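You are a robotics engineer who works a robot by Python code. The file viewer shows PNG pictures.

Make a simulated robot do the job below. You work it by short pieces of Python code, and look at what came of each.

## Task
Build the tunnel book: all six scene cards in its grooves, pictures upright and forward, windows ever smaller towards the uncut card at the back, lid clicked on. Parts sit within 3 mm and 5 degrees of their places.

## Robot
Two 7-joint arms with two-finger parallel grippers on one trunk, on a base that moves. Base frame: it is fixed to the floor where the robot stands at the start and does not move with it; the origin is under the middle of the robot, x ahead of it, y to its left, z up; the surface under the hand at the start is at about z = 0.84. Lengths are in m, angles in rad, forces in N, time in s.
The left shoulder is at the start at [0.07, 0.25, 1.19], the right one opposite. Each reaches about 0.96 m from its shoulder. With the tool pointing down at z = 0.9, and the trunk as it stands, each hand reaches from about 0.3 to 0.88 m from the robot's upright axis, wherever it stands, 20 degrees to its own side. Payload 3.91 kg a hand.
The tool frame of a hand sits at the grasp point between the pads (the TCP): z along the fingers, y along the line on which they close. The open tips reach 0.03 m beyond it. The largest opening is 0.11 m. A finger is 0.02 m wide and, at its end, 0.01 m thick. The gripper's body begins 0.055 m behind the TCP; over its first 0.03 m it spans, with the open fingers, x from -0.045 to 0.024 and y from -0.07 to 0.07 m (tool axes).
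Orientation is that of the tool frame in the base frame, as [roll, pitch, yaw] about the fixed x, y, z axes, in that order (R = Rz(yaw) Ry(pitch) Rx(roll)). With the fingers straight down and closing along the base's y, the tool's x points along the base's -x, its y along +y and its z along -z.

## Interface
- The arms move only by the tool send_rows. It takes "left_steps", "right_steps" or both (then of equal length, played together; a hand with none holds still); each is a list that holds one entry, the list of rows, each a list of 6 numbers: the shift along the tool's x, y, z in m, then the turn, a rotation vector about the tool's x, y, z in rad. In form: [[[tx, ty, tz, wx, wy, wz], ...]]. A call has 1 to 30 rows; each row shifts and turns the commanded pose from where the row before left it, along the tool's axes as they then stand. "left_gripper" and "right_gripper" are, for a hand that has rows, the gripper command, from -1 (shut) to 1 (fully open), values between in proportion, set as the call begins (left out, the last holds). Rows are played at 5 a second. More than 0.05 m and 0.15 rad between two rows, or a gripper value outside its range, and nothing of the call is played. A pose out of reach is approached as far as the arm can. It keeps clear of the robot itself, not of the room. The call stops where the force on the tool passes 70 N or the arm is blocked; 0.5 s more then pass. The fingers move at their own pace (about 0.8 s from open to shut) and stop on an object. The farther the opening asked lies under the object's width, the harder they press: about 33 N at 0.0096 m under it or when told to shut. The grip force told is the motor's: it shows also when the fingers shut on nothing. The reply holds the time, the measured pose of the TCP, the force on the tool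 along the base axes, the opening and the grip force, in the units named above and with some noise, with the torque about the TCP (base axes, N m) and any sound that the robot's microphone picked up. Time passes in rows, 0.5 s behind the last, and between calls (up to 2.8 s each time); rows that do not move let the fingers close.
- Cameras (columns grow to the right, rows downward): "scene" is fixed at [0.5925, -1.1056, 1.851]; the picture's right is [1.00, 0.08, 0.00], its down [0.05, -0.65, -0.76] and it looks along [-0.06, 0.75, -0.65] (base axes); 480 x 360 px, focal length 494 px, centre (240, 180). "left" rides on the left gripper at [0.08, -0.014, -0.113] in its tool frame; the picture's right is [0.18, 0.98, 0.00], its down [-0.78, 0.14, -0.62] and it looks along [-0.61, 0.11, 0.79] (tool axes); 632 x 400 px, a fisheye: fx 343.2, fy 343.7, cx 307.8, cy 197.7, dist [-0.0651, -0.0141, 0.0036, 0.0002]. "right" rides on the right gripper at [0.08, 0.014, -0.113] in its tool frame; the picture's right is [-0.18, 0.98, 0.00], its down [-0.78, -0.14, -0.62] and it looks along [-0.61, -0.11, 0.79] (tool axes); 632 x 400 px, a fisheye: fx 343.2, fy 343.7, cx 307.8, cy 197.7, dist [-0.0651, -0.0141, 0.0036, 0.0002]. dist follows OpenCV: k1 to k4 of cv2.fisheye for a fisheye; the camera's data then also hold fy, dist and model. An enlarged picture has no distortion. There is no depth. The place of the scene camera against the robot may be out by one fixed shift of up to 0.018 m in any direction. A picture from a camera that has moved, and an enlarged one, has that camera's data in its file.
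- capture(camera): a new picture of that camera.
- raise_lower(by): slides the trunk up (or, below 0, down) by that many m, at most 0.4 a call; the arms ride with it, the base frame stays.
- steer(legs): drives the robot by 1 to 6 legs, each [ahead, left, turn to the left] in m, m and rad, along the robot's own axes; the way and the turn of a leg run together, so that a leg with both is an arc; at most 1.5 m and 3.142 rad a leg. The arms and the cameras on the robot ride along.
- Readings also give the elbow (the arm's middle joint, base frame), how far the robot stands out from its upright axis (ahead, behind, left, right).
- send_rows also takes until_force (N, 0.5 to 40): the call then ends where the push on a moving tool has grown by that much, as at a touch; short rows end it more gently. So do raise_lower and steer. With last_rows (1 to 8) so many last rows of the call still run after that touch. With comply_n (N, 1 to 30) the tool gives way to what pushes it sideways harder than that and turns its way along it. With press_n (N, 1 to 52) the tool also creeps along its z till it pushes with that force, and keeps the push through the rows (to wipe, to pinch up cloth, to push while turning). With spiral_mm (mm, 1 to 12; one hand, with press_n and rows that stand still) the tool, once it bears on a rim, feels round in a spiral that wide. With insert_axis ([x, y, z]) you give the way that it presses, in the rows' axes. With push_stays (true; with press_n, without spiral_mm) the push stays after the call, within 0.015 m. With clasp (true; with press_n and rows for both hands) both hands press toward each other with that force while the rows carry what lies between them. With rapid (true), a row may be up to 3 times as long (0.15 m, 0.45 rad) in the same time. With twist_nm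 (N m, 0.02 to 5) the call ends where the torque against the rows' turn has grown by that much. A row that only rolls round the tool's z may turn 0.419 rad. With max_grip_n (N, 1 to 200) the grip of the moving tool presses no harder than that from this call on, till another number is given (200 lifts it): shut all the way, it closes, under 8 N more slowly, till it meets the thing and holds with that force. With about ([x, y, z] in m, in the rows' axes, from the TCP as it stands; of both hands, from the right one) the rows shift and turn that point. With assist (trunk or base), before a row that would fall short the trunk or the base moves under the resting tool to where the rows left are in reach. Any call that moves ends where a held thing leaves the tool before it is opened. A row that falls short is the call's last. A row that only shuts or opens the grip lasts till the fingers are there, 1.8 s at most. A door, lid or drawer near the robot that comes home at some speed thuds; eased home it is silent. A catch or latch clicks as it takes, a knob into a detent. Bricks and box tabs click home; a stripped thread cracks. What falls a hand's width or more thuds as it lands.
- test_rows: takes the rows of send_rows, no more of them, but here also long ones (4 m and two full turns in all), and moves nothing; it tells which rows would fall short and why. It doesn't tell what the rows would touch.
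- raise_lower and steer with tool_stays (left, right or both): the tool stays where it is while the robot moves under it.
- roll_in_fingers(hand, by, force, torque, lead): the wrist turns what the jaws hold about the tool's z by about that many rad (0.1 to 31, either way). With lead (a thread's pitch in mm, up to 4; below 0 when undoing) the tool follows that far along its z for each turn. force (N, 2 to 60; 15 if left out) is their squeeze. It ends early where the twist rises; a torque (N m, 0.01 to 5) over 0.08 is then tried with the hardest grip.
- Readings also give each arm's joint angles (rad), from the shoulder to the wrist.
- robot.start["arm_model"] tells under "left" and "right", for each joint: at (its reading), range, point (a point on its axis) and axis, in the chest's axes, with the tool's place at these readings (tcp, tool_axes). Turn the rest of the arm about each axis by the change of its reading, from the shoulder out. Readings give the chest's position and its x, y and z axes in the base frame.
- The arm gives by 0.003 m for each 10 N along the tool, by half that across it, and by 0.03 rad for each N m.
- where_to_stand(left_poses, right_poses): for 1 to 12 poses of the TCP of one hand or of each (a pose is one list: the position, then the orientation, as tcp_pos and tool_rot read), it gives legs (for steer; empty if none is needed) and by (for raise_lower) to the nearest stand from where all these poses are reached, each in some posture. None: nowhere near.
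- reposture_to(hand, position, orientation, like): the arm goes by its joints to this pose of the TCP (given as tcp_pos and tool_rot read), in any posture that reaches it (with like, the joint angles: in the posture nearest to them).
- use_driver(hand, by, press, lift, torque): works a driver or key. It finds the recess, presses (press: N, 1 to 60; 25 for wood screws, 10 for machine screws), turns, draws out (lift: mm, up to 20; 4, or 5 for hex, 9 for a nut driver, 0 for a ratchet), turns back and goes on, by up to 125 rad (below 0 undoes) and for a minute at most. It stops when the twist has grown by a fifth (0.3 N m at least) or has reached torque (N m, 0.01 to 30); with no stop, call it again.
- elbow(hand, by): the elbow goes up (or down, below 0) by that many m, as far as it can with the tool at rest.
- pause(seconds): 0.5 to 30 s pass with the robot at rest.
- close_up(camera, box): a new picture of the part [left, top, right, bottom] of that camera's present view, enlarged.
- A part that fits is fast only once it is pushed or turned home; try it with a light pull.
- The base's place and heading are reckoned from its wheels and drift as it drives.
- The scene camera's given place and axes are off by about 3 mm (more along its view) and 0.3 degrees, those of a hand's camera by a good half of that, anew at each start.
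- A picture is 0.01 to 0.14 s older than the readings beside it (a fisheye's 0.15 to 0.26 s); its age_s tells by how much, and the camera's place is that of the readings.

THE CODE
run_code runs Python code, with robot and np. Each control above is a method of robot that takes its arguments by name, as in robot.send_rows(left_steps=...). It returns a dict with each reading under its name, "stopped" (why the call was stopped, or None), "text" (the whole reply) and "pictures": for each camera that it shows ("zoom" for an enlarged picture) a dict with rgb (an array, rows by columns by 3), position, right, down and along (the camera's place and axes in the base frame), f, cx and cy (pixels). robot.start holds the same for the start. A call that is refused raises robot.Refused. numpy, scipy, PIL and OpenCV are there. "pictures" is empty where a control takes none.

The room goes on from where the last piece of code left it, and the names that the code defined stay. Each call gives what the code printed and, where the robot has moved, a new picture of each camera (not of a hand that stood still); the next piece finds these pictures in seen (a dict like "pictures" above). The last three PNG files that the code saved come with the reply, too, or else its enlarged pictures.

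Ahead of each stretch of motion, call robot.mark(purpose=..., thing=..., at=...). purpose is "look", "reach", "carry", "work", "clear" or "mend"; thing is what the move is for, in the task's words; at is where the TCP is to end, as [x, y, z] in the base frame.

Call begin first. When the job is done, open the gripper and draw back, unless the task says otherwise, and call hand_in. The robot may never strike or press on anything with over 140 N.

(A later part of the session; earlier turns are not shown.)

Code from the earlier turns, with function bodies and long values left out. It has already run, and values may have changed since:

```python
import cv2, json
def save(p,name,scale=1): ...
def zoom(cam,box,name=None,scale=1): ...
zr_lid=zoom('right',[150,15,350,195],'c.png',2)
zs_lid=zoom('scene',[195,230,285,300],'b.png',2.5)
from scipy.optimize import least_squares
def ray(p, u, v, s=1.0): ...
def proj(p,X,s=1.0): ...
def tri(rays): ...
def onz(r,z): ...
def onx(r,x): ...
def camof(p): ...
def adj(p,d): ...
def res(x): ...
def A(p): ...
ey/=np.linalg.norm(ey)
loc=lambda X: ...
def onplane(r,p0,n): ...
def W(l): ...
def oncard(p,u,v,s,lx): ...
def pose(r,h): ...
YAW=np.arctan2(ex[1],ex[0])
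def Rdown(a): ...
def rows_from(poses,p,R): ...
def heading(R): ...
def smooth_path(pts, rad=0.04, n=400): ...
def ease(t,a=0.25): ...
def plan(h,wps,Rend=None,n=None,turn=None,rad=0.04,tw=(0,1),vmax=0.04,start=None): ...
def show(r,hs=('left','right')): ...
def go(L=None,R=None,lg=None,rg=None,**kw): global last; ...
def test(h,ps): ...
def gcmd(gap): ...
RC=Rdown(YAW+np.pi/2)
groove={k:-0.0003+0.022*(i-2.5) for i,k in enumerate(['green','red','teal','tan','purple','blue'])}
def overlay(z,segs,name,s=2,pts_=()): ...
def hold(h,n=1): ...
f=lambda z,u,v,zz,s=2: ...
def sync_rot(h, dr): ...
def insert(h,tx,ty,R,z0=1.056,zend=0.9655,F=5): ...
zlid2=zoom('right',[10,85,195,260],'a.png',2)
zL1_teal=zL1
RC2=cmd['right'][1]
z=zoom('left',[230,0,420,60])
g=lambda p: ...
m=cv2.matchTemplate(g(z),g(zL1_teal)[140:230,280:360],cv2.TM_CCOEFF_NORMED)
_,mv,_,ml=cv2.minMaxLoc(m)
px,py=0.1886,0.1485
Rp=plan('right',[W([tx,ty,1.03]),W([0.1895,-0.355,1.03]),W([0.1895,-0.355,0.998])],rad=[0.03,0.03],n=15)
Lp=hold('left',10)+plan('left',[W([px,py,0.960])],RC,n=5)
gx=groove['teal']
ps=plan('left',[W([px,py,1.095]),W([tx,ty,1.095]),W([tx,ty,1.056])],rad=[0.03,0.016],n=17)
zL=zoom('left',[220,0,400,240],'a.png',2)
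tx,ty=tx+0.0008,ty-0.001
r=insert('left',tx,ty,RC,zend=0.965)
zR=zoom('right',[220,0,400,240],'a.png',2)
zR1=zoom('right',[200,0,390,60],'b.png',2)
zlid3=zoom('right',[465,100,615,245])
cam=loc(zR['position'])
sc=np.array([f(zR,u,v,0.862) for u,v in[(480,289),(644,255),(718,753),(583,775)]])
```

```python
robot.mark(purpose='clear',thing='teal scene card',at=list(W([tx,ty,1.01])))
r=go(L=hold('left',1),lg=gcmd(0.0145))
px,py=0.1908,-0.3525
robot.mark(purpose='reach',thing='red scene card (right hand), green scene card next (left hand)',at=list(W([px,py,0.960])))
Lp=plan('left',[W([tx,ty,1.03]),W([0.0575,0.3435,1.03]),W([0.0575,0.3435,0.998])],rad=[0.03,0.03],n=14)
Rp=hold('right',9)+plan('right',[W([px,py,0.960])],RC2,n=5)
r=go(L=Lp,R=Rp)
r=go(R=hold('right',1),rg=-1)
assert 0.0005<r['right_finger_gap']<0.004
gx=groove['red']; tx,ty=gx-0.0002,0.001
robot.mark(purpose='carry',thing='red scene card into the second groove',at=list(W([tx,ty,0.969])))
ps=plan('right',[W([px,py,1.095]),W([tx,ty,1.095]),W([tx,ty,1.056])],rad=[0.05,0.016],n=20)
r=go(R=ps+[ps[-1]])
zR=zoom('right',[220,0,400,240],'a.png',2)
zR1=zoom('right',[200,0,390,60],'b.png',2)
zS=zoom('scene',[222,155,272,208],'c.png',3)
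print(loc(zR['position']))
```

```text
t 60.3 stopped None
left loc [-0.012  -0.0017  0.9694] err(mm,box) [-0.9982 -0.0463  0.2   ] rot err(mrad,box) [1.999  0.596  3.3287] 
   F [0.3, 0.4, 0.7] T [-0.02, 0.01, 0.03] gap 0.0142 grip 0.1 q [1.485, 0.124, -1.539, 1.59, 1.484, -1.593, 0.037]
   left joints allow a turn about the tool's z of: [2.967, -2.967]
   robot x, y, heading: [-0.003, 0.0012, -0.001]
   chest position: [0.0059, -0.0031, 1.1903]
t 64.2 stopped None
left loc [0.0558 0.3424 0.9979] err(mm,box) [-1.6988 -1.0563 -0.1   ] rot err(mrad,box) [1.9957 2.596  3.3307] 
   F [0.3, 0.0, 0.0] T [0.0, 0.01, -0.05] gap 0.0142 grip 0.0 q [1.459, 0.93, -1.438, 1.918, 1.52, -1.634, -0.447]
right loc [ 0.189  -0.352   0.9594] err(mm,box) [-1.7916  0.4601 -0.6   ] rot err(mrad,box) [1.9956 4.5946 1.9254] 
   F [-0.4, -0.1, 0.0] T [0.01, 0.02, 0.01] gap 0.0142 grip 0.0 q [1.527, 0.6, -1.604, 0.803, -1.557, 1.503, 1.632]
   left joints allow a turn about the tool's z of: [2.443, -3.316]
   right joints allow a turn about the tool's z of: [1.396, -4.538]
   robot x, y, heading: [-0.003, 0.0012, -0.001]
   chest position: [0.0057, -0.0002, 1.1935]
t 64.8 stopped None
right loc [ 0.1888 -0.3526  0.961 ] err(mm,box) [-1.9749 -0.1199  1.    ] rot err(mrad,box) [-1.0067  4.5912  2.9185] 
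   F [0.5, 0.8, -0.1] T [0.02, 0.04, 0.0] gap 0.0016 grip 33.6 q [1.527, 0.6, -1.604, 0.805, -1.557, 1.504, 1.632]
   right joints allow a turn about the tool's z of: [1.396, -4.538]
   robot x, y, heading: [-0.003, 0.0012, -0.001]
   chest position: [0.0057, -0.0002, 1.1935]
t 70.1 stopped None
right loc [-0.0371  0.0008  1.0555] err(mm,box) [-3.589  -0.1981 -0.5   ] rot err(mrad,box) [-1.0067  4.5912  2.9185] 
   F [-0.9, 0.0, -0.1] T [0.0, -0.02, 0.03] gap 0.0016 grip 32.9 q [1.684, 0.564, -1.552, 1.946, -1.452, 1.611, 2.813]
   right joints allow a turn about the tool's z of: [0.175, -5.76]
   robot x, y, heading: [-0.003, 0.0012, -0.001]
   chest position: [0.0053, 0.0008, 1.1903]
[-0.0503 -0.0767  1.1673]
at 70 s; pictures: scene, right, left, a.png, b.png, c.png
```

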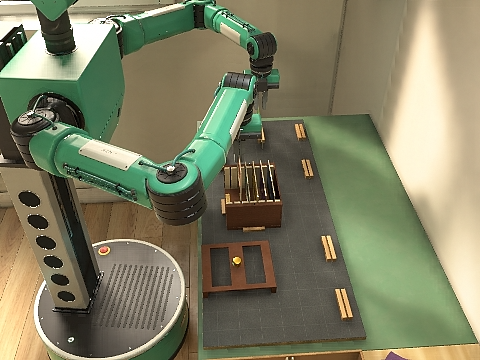

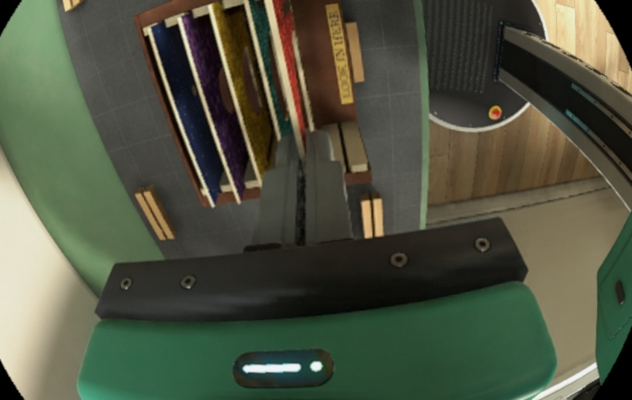

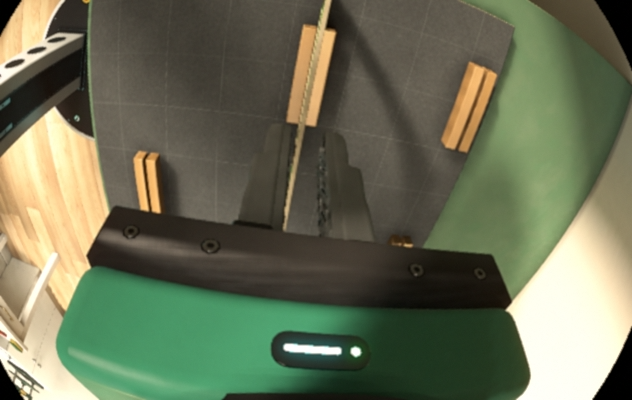

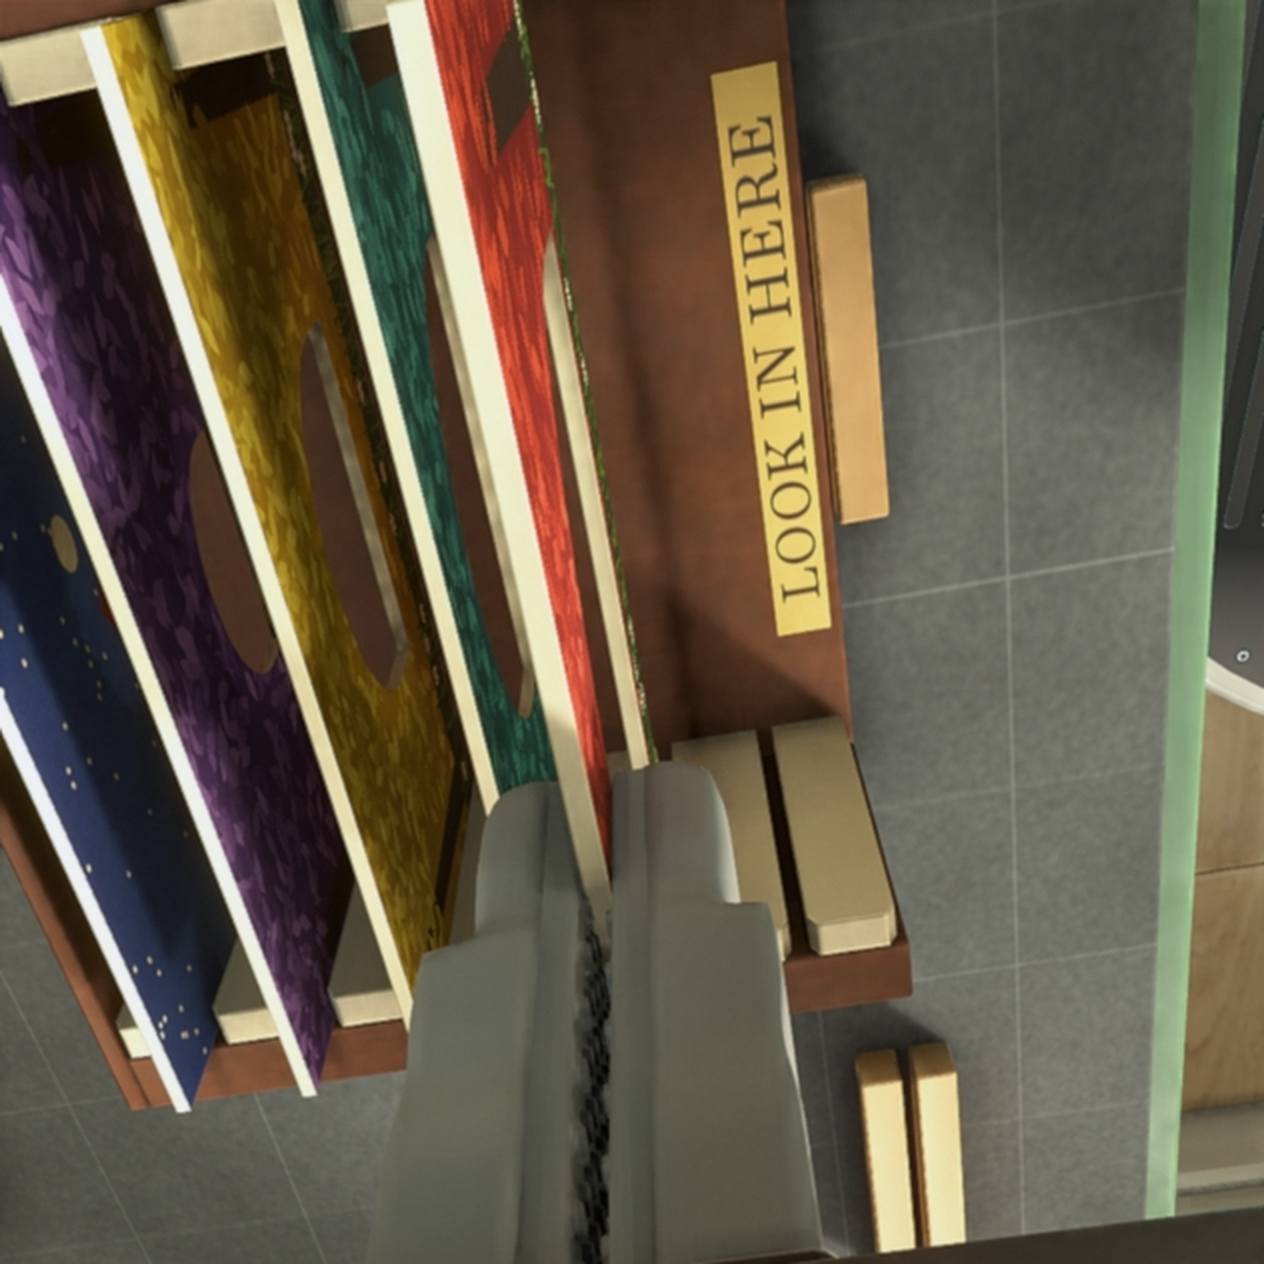

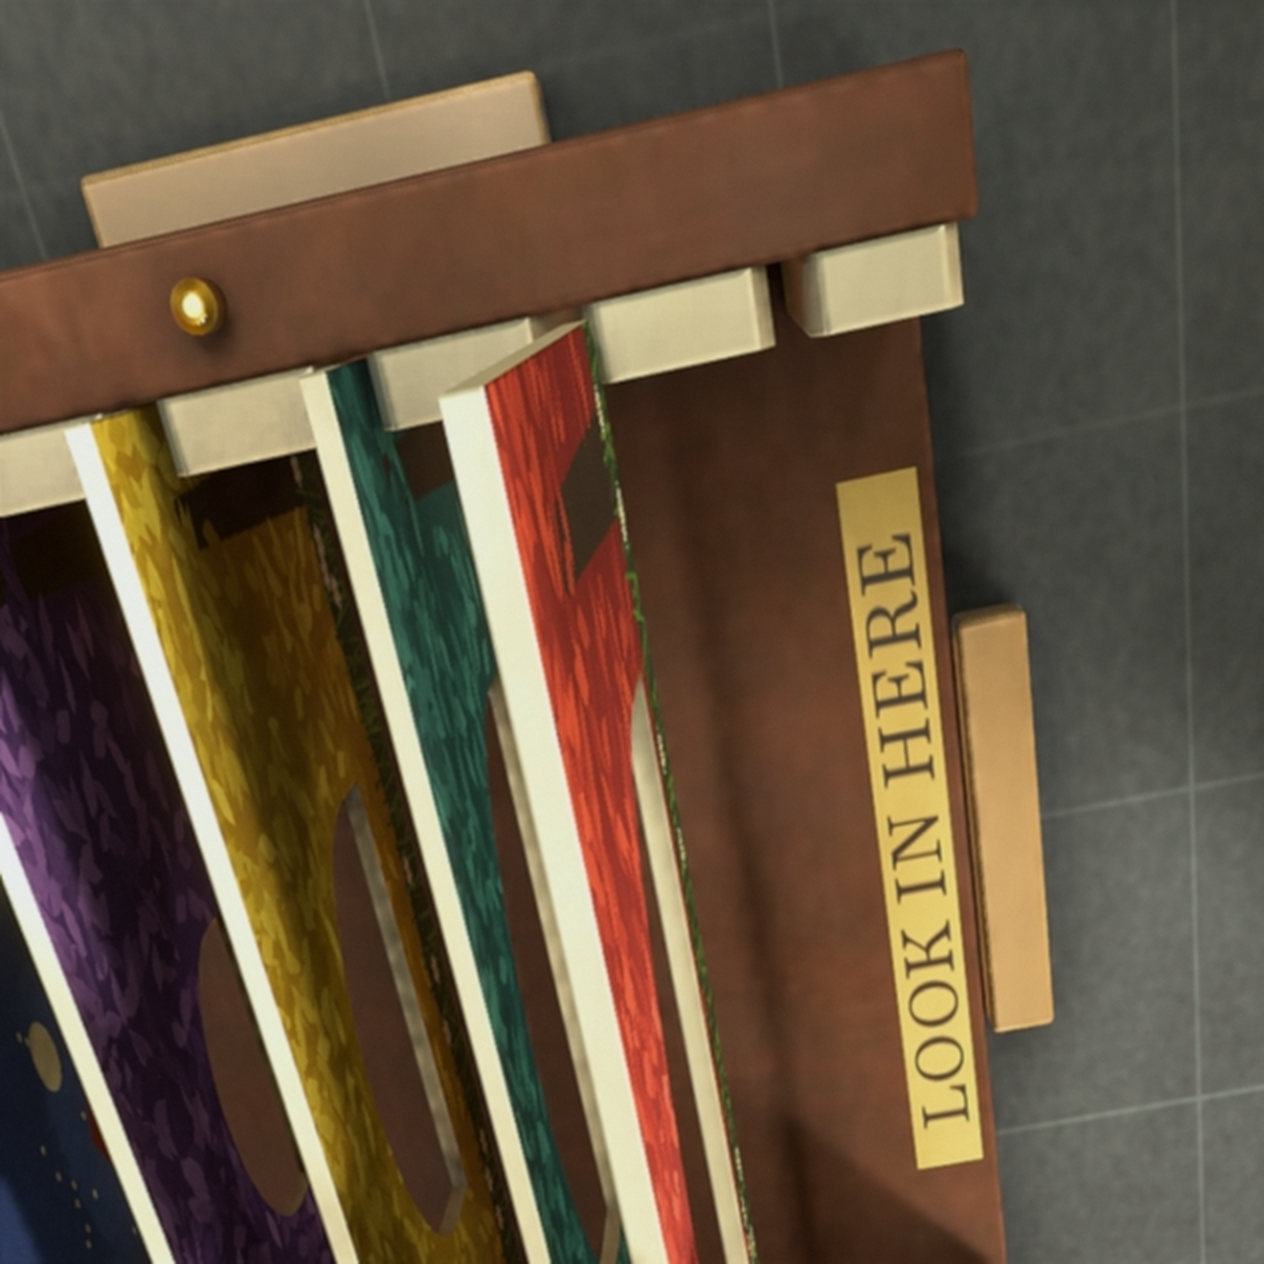

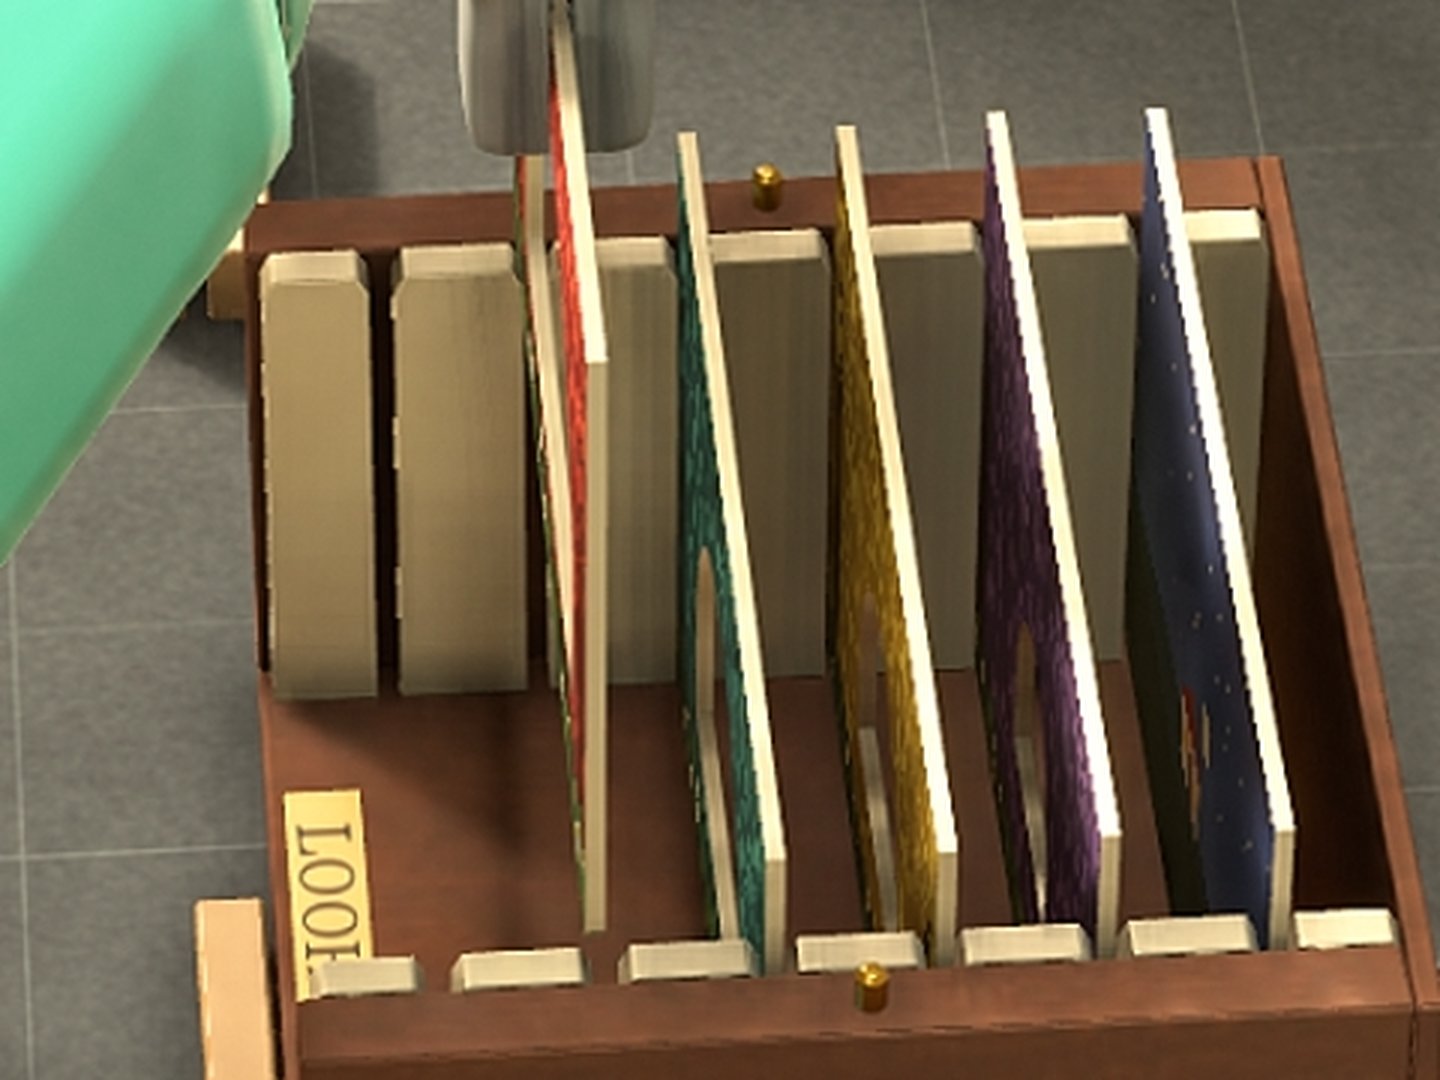

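```python
tx,ty=tx+0.0013,ty+0.0002
r=insert('right',tx,ty,RC2)
zR1=zoom('right',[200,0,390,60],'c.png',1.5)
zL=zoom('left',[220,0,400,240],'a.png',2)
zL1=zoom('left',[230,0,420,60],'b.png',2)
```

```text
t 74.5 stopped stopped in row 11 (right hand): the force on the tool changed by as much as was asked; the commanded pose now lies on the row's line, as far along as the tool got
right loc [-0.0357  0.0001  0.97  ] err(mm,box) [-3.474  -1.1037  4.5   ] rot err(mrad,box) [-1.0067  4.5912  2.9185] 
   F [-0.2, 0.3, -0.4] T [0.02, 0.01, 0.0] gap 0.0016 grip 33.1 q [1.56, 0.562, -1.644, 1.95, -1.607, 1.501, 2.817]
   right joints allow a turn about the tool's z of: [0.175, -5.76]
   robot x, y, heading: [-0.003, 0.0012, -0.001]
   chest position: [0.0044, 0.0011, 1.194]
   stopped in row 11 (right hand): the force on the tool changed by as much as was asked; the commanded pose now lies on the row's line, as far along as the tool got
at 74 s; pictures: scene, right, c.png, a.png, b.png
```

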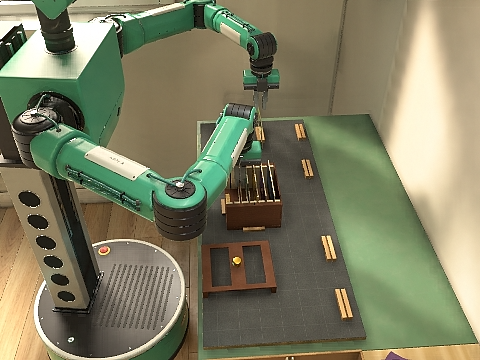

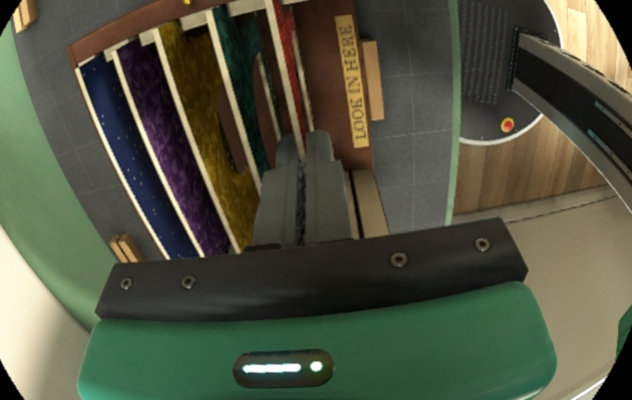

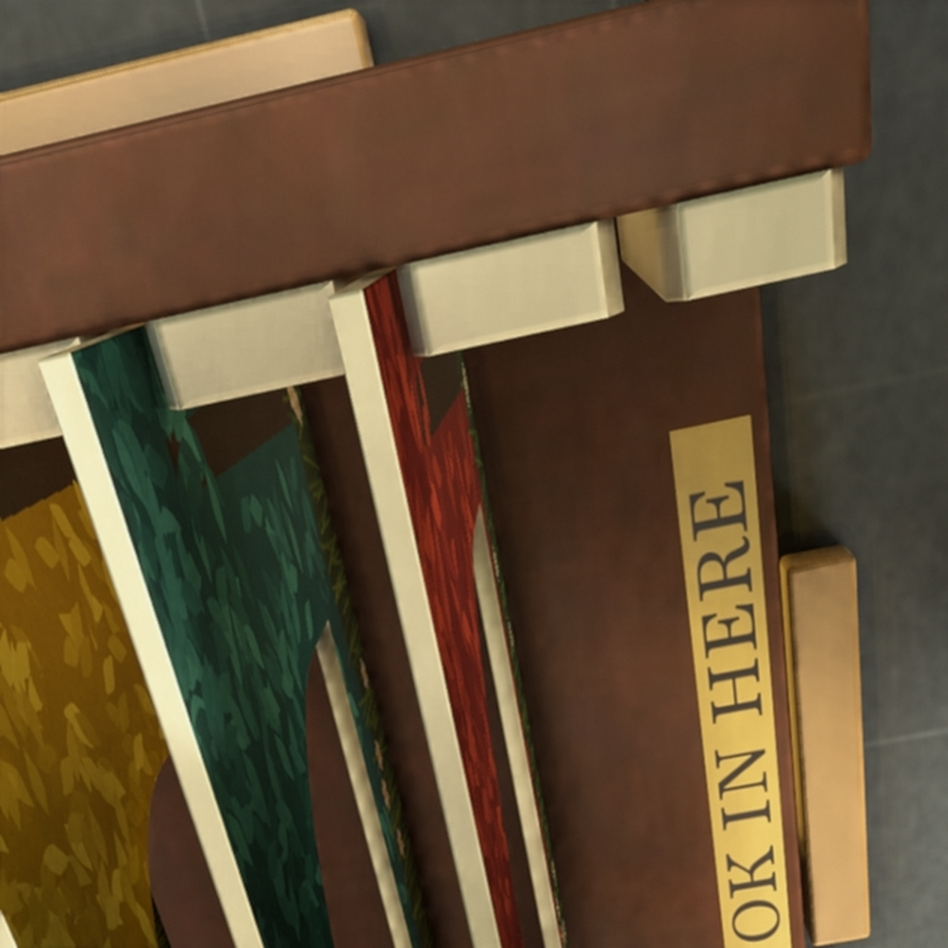

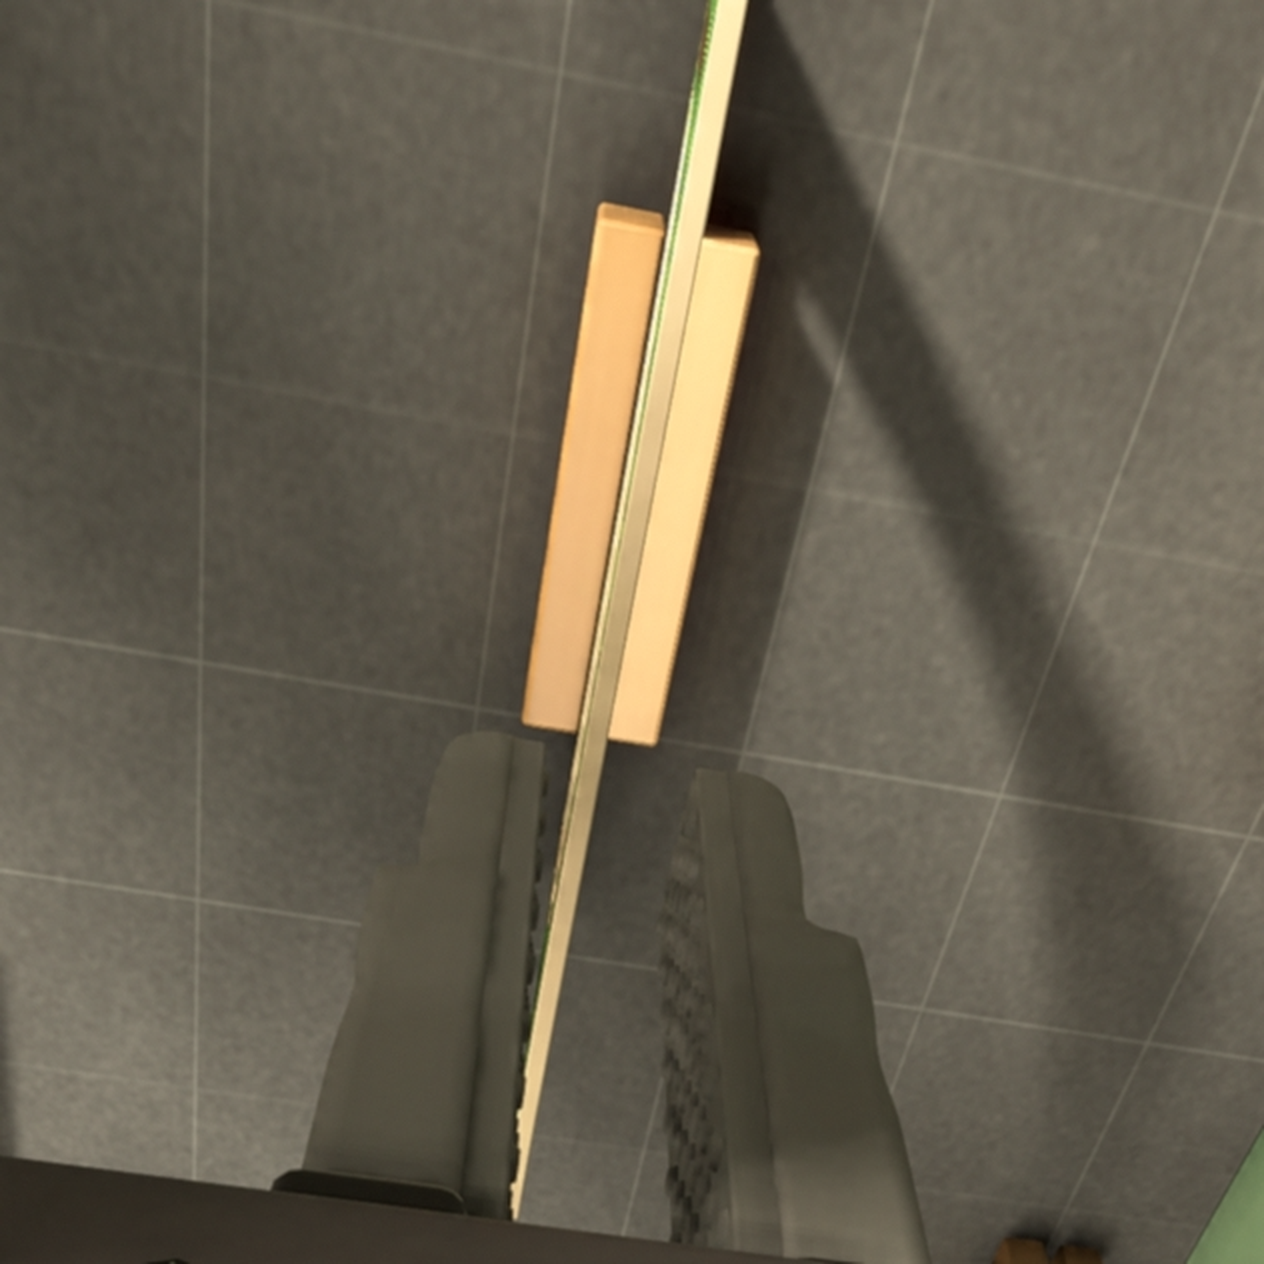

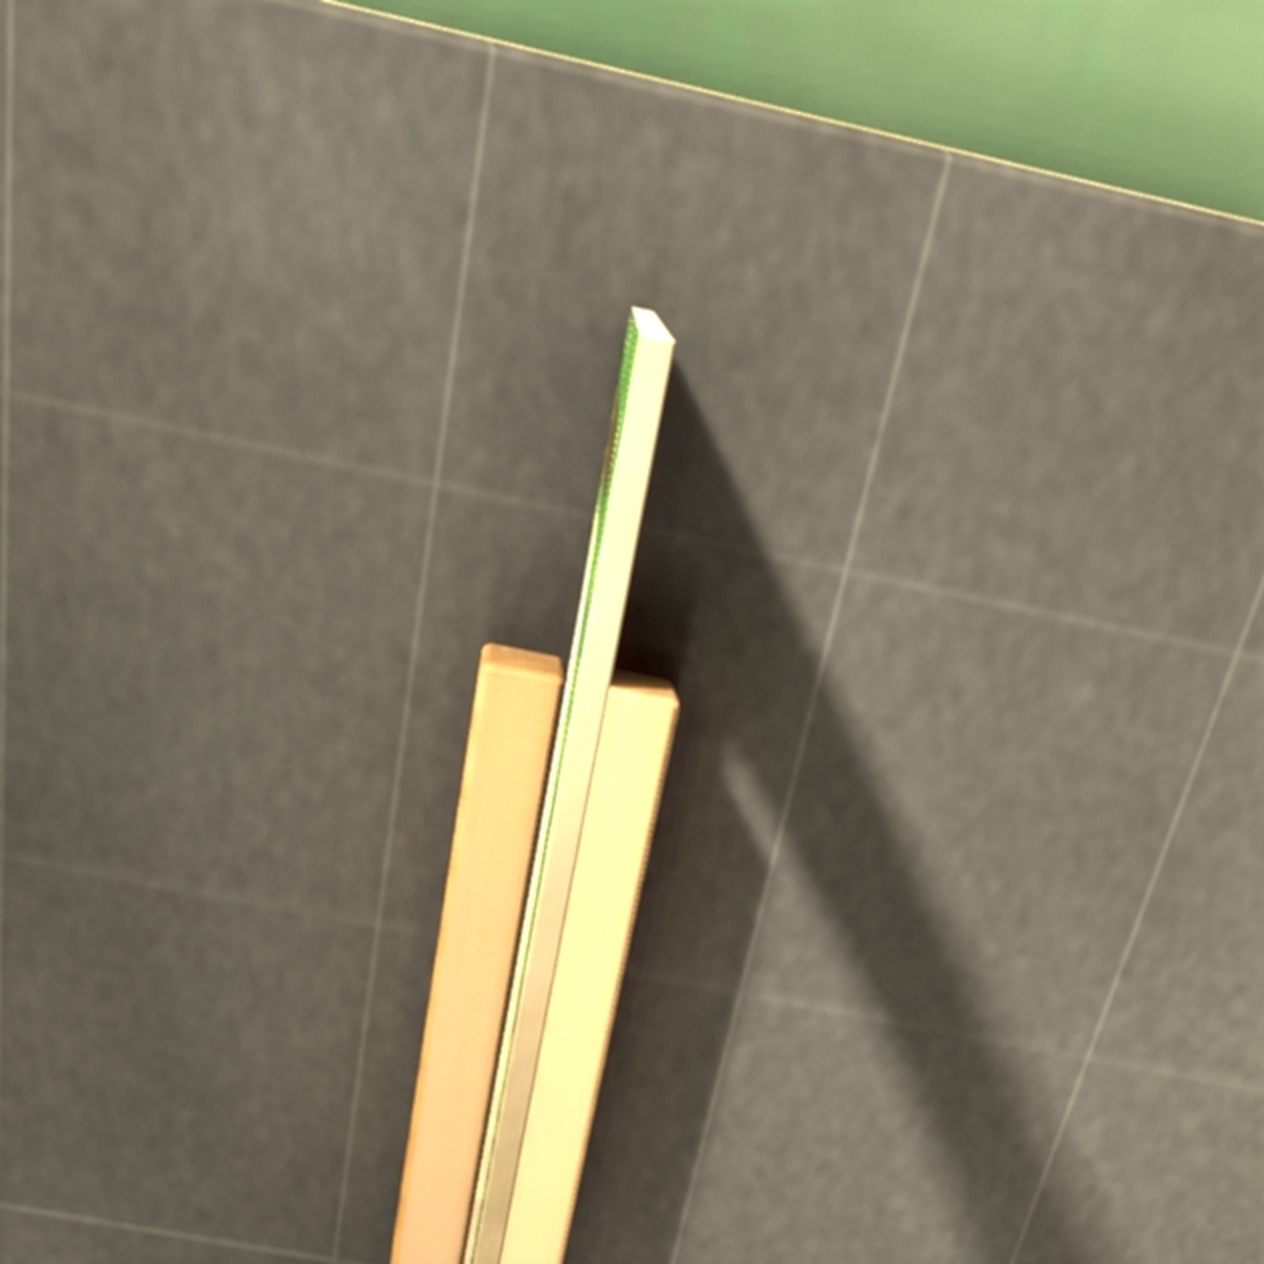

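```python
# fit each side view's small pose error with the lid as the reference, then triangulate the knob
obs={'LF':[(zr_lid,833,273,2),(zs_lid,100,194,2.5),(zlid2,201,572,2),(zlid3,774,897,2)],
'RF':[(zr_lid,214,524,2),(zs_lid,122,799,2.5),(zlid2,668,998,2),(zlid3,1161,326,2)],
'RB':[(zr_lid,591,1141,2),(zs_lid,1072,729,2.5),(zlid2,1204,917,2),(zlid3,166,498,2)],
'LB':[(zr_lid,1096,987,2),(zs_lid,966,135,2.5),(zlid2,897,424,2)],
'w1':[(zr_lid,819,408,2),(zs_lid,216,234,2.5),(zlid2,335,603,2),(zlid3,697,874,2)],
'w2':[(zr_lid,321,603,2),(zs_lid,243,732,2.5),(zlid2,707,960,2),(zlid3,983,416,2)],
'w3':[(zr_lid,1022,928,2),(zs_lid,864,190,2.5),(zlid2,838,501,2)],
'w4':[(zr_lid,595,1062,2),(zs_lid,941,682,2.5),(zlid2,1108,898,2),(zlid3,271,537,2)],
'footRB':[(zs_lid,1065,808,2.5),(zlid2,1228,862,2),(zlid3,110,455,2)],
'footRF':[(zs_lid,128,879,2.5),(zlid3,1022,290,2)],
'knobtop':[(zr_lid,684,808,2),(zs_lid,562,389,2.5),(zlid2,711,809,2),(zlid3,567,769,2)]}
cams=[zr_lid,zs_lid,zlid2,zlid3]; base=[A(zr_lid),A(zs_lid),zlid2,zlid3]
idx=lambda p:[i for i,c in enumerate(cams) if c is p][0]
nm=list(obs); X0=np.array([tri([ray(base[idx(p)],u,v,s) for p,u,v,s in obs[k]])[0] for k in nm])
def res2(x):
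    Ds=x[:24].reshape(4,6); X=x[24:].reshape(-1,3); r=[]
    for k,Xk in zip(nm,X):
        for p,u,v,s in obs[k]:
            i=idx(p); r+=list((proj(adj(base[i],Ds[i]),Xk,s)[0]-[u,v])/2)
    for i in range(4): r+=list(Ds[i,:3]/(0.0007 if i<2 else 0.002))+list(Ds[i,3:]/(0.001 if i<2 else 0.004))
    return np.array(r)
s2=least_squares(res2,np.r_[np.zeros(24),X0.ravel()],loss='soft_l1'); print(np.abs(s2.fun).max())
LID={k:loc(X) for k,X in zip(nm,s2.x[24:].reshape(-1,3))}
for k in nm: print(k,LID[k])
lc=np.mean([LID[k] for k in('LF','RF','RB','LB')],0); a1=LID['RB']+LID['LB']-LID['RF']-LID['LF']; a2=LID['LF']+LID['LB']-LID['RF']-LID['RB']
print(lc,np.mean([LID[k] for k in('w1','w2','w3','w4')],0),np.arctan2(a1[1],a1[0]),np.arctan2(-a2[0],a2[1]),np.linalg.norm(a1)/2,np.linalg.norm(a2)/2)
S=adj(base[1],s2.x[6:12]); print('knob',[loc(onplane(ray(S,u,v,2.5),W([0,lc[1],0]),ey)) for u,v in[(502,408),(628,402),(504,428),(626,424),(530,462),(600,460)]])
```

```text
1.9569751477076778
LF [-0.1455 -0.1605  0.875 ]
RF [-0.1424 -0.3101  0.8749]
RB [ 0.0355 -0.3066  0.8749]
LB [ 0.0321 -0.1568  0.8753]
w1 [-0.1223 -0.1728  0.8748]
w2 [-0.1196 -0.2968  0.8751]
w3 [ 0.0096 -0.1703  0.8753]
w4 [ 0.0121 -0.2938  0.8751]
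footRB [ 0.0355 -0.3062  0.8505]
footRF [-0.1425 -0.31    0.8501]
knobtop [-0.0555 -0.2331  0.8933]
[-0.0551 -0.2335  0.875 ] [-0.0551 -0.2334  0.8751] 0.020415159352599008 0.02171345445883004 0.17778897003152833 0.14968867122164378
knob [array([-0.0673, -0.2335,  0.889 ]), array([-0.0428, -0.2335,  0.8888]), array([-0.067 , -0.2335,  0.883 ]), array([-0.0432, -0.2335,  0.8823]), array([-0.0621, -0.2335,  0.8723]), array([-0.0483, -0.2335,  0.8718])]
at 74 s; pictures: none, as the robot has not moved
```

```python
robot.mark(purpose='clear',thing='red scene card',at=list(W([tx,ty,1.02])))
r=go(R=hold('right',1),rg=gcmd(0.0145))
px,py=0.0593,0.3445
robot.mark(purpose='reach',thing='green scene card, largest window',at=list(W([px,py,0.960])))
r=go(L=plan('left',[W([px,py,0.960])],RC,n=4),R=plan('right',[W([tx,ty,1.02])],n=4))
r=go(L=hold('left',1),lg=-1)
assert 0.0005<r['left_finger_gap']<0.004
gx=groove['green']; tx,ty=gx+0.0003,-0.0015
RL0=Rdown(YAW-np.pi/2+0.021)
kx,ky=-0.0551,-0.2335
robot.mark(purpose='carry',thing='green scene card into the front groove (right hand goes on to the lid)',at=list(W([tx,ty,0.969])))
Lp=plan('left',[W([px,py,1.095]),W([tx,ty,1.095]),W([tx,ty,1.056])],rad=[0.05,0.016],n=19)
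Rp=plan('right',[W([kx,ky,1.02]),W([kx,ky,0.955])],RL0,rad=0.06,n=12)
r=go(L=Lp+[Lp[-1]],R=Rp,rg=gcmd(0.042))
zL=zoom('left',[220,0,400,240],'a.png',2)
zL1=zoom('left',[230,0,420,60],'b.png',2)
zS=zoom('scene',[215,155,265,208],'c.png',3)
print(loc(zL['position']))
```

```text
t 75.0 stopped None
right loc [-0.0356  0.0006  0.9702] err(mm,box) [-3.4038 -0.6087  0.5   ] rot err(mrad,box) [-3.0067  4.5883  2.9139] 
   F [0.7, 0.5, 0.1] T [0.03, 0.0, -0.01] gap 0.0147 grip 0.1 q [1.56, 0.56, -1.644, 1.948, -1.607, 1.503, 2.817]
   right joints allow a turn about the tool's z of: [0.175, -5.76]
   robot x, y, heading: [-0.003, 0.0012, -0.001]
   chest position: [0.0044, 0.0012, 1.194]
t 76.3 stopped None
left loc [0.056  0.3442 0.9595] err(mm,box) [-3.3451 -0.2601 -0.5   ] rot err(mrad,box) [-0.0043  2.5927  3.3281] 
   F [0.0, 0.0, 0.0] T [-0.02, 0.0, 0.02] gap 0.0142 grip 0.1 q [1.396, 0.929, -1.461, 1.904, 1.461, -1.576, -0.457]
right loc [-0.0346  0.0017  1.0206] err(mm,box) [-2.4432  0.4671  0.6   ] rot err(mrad,box) [-1.0067  4.5912  2.9185] 
   F [0.1, -0.9, 0.2] T [0.01, -0.03, -0.01] gap 0.0147 grip 0.0 q [1.627, 0.564, -1.585, 1.95, -1.52, 1.569, 2.815]
   left joints allow a turn about the tool's z of: [2.443, -3.491]
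   right joints allow a turn about the tool's z of: [0.175, -5.76]
   robot x, y, heading: [-0.003, 0.0012, -0.001]
   chest position: [0.0043, 0.0012, 1.194]
t 76.8 stopped None
left loc [0.0565 0.3446 0.9595] err(mm,box) [-2.7939  0.0657 -0.5   ] rot err(mrad,box) [-0.0016  0.5927  5.3281] 
   F [0.7, -0.8, -0.1] T [-0.01, -0.11, -0.01] gap 0.0016 grip 32.5 q [1.395, 0.929, -1.461, 1.904, 1.459, -1.574, -0.457]
   left joints allow a turn about the tool's z of: [2.443, -3.491]
   robot x, y, heading: [-0.003, 0.0012, -0.001]
   chest position: [0.0046, 0.0011, 1.194]
t 81.6 stopped None
left loc [-0.0577 -0.003   1.0555] err(mm,box) [-2.7326 -1.5375 -0.5   ] rot err(mrad,box) [1.9957 2.596  3.3307] 
   F [-0.7, 0.2, -0.3] T [0.01, 0.01, 0.01] gap 0.0016 grip 33.7 q [1.595, 0.115, -1.468, 1.698, 1.607, -1.672, 0.159]
right loc [-0.0585 -0.231   0.9551] err(mm,box) [-3.4462  2.5186  0.1   ] rot err(mrad,box) [ 2.8821  5.6543 -0.0708] 
   F [-1.4, 1.1, -0.7] T [0.01, -0.01, -0.02] gap 0.0416 grip 0.0 q [1.518, 1.091, -1.641, 1.988, -1.639, 1.475, 2.311]
   left joints allow a turn about the tool's z of: [3.142, -2.793]
   right joints allow a turn about the tool's z of: [0.698, -5.236]
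   robot x, y, heading: [-0.003, 0.0012, -0.001]
   chest position: [0.0053, -0.0011, 1.1969]
[-0.0704  0.0777  1.1684]
at 82 s; pictures: scene, right, left, a.png, b.png, c.png
```

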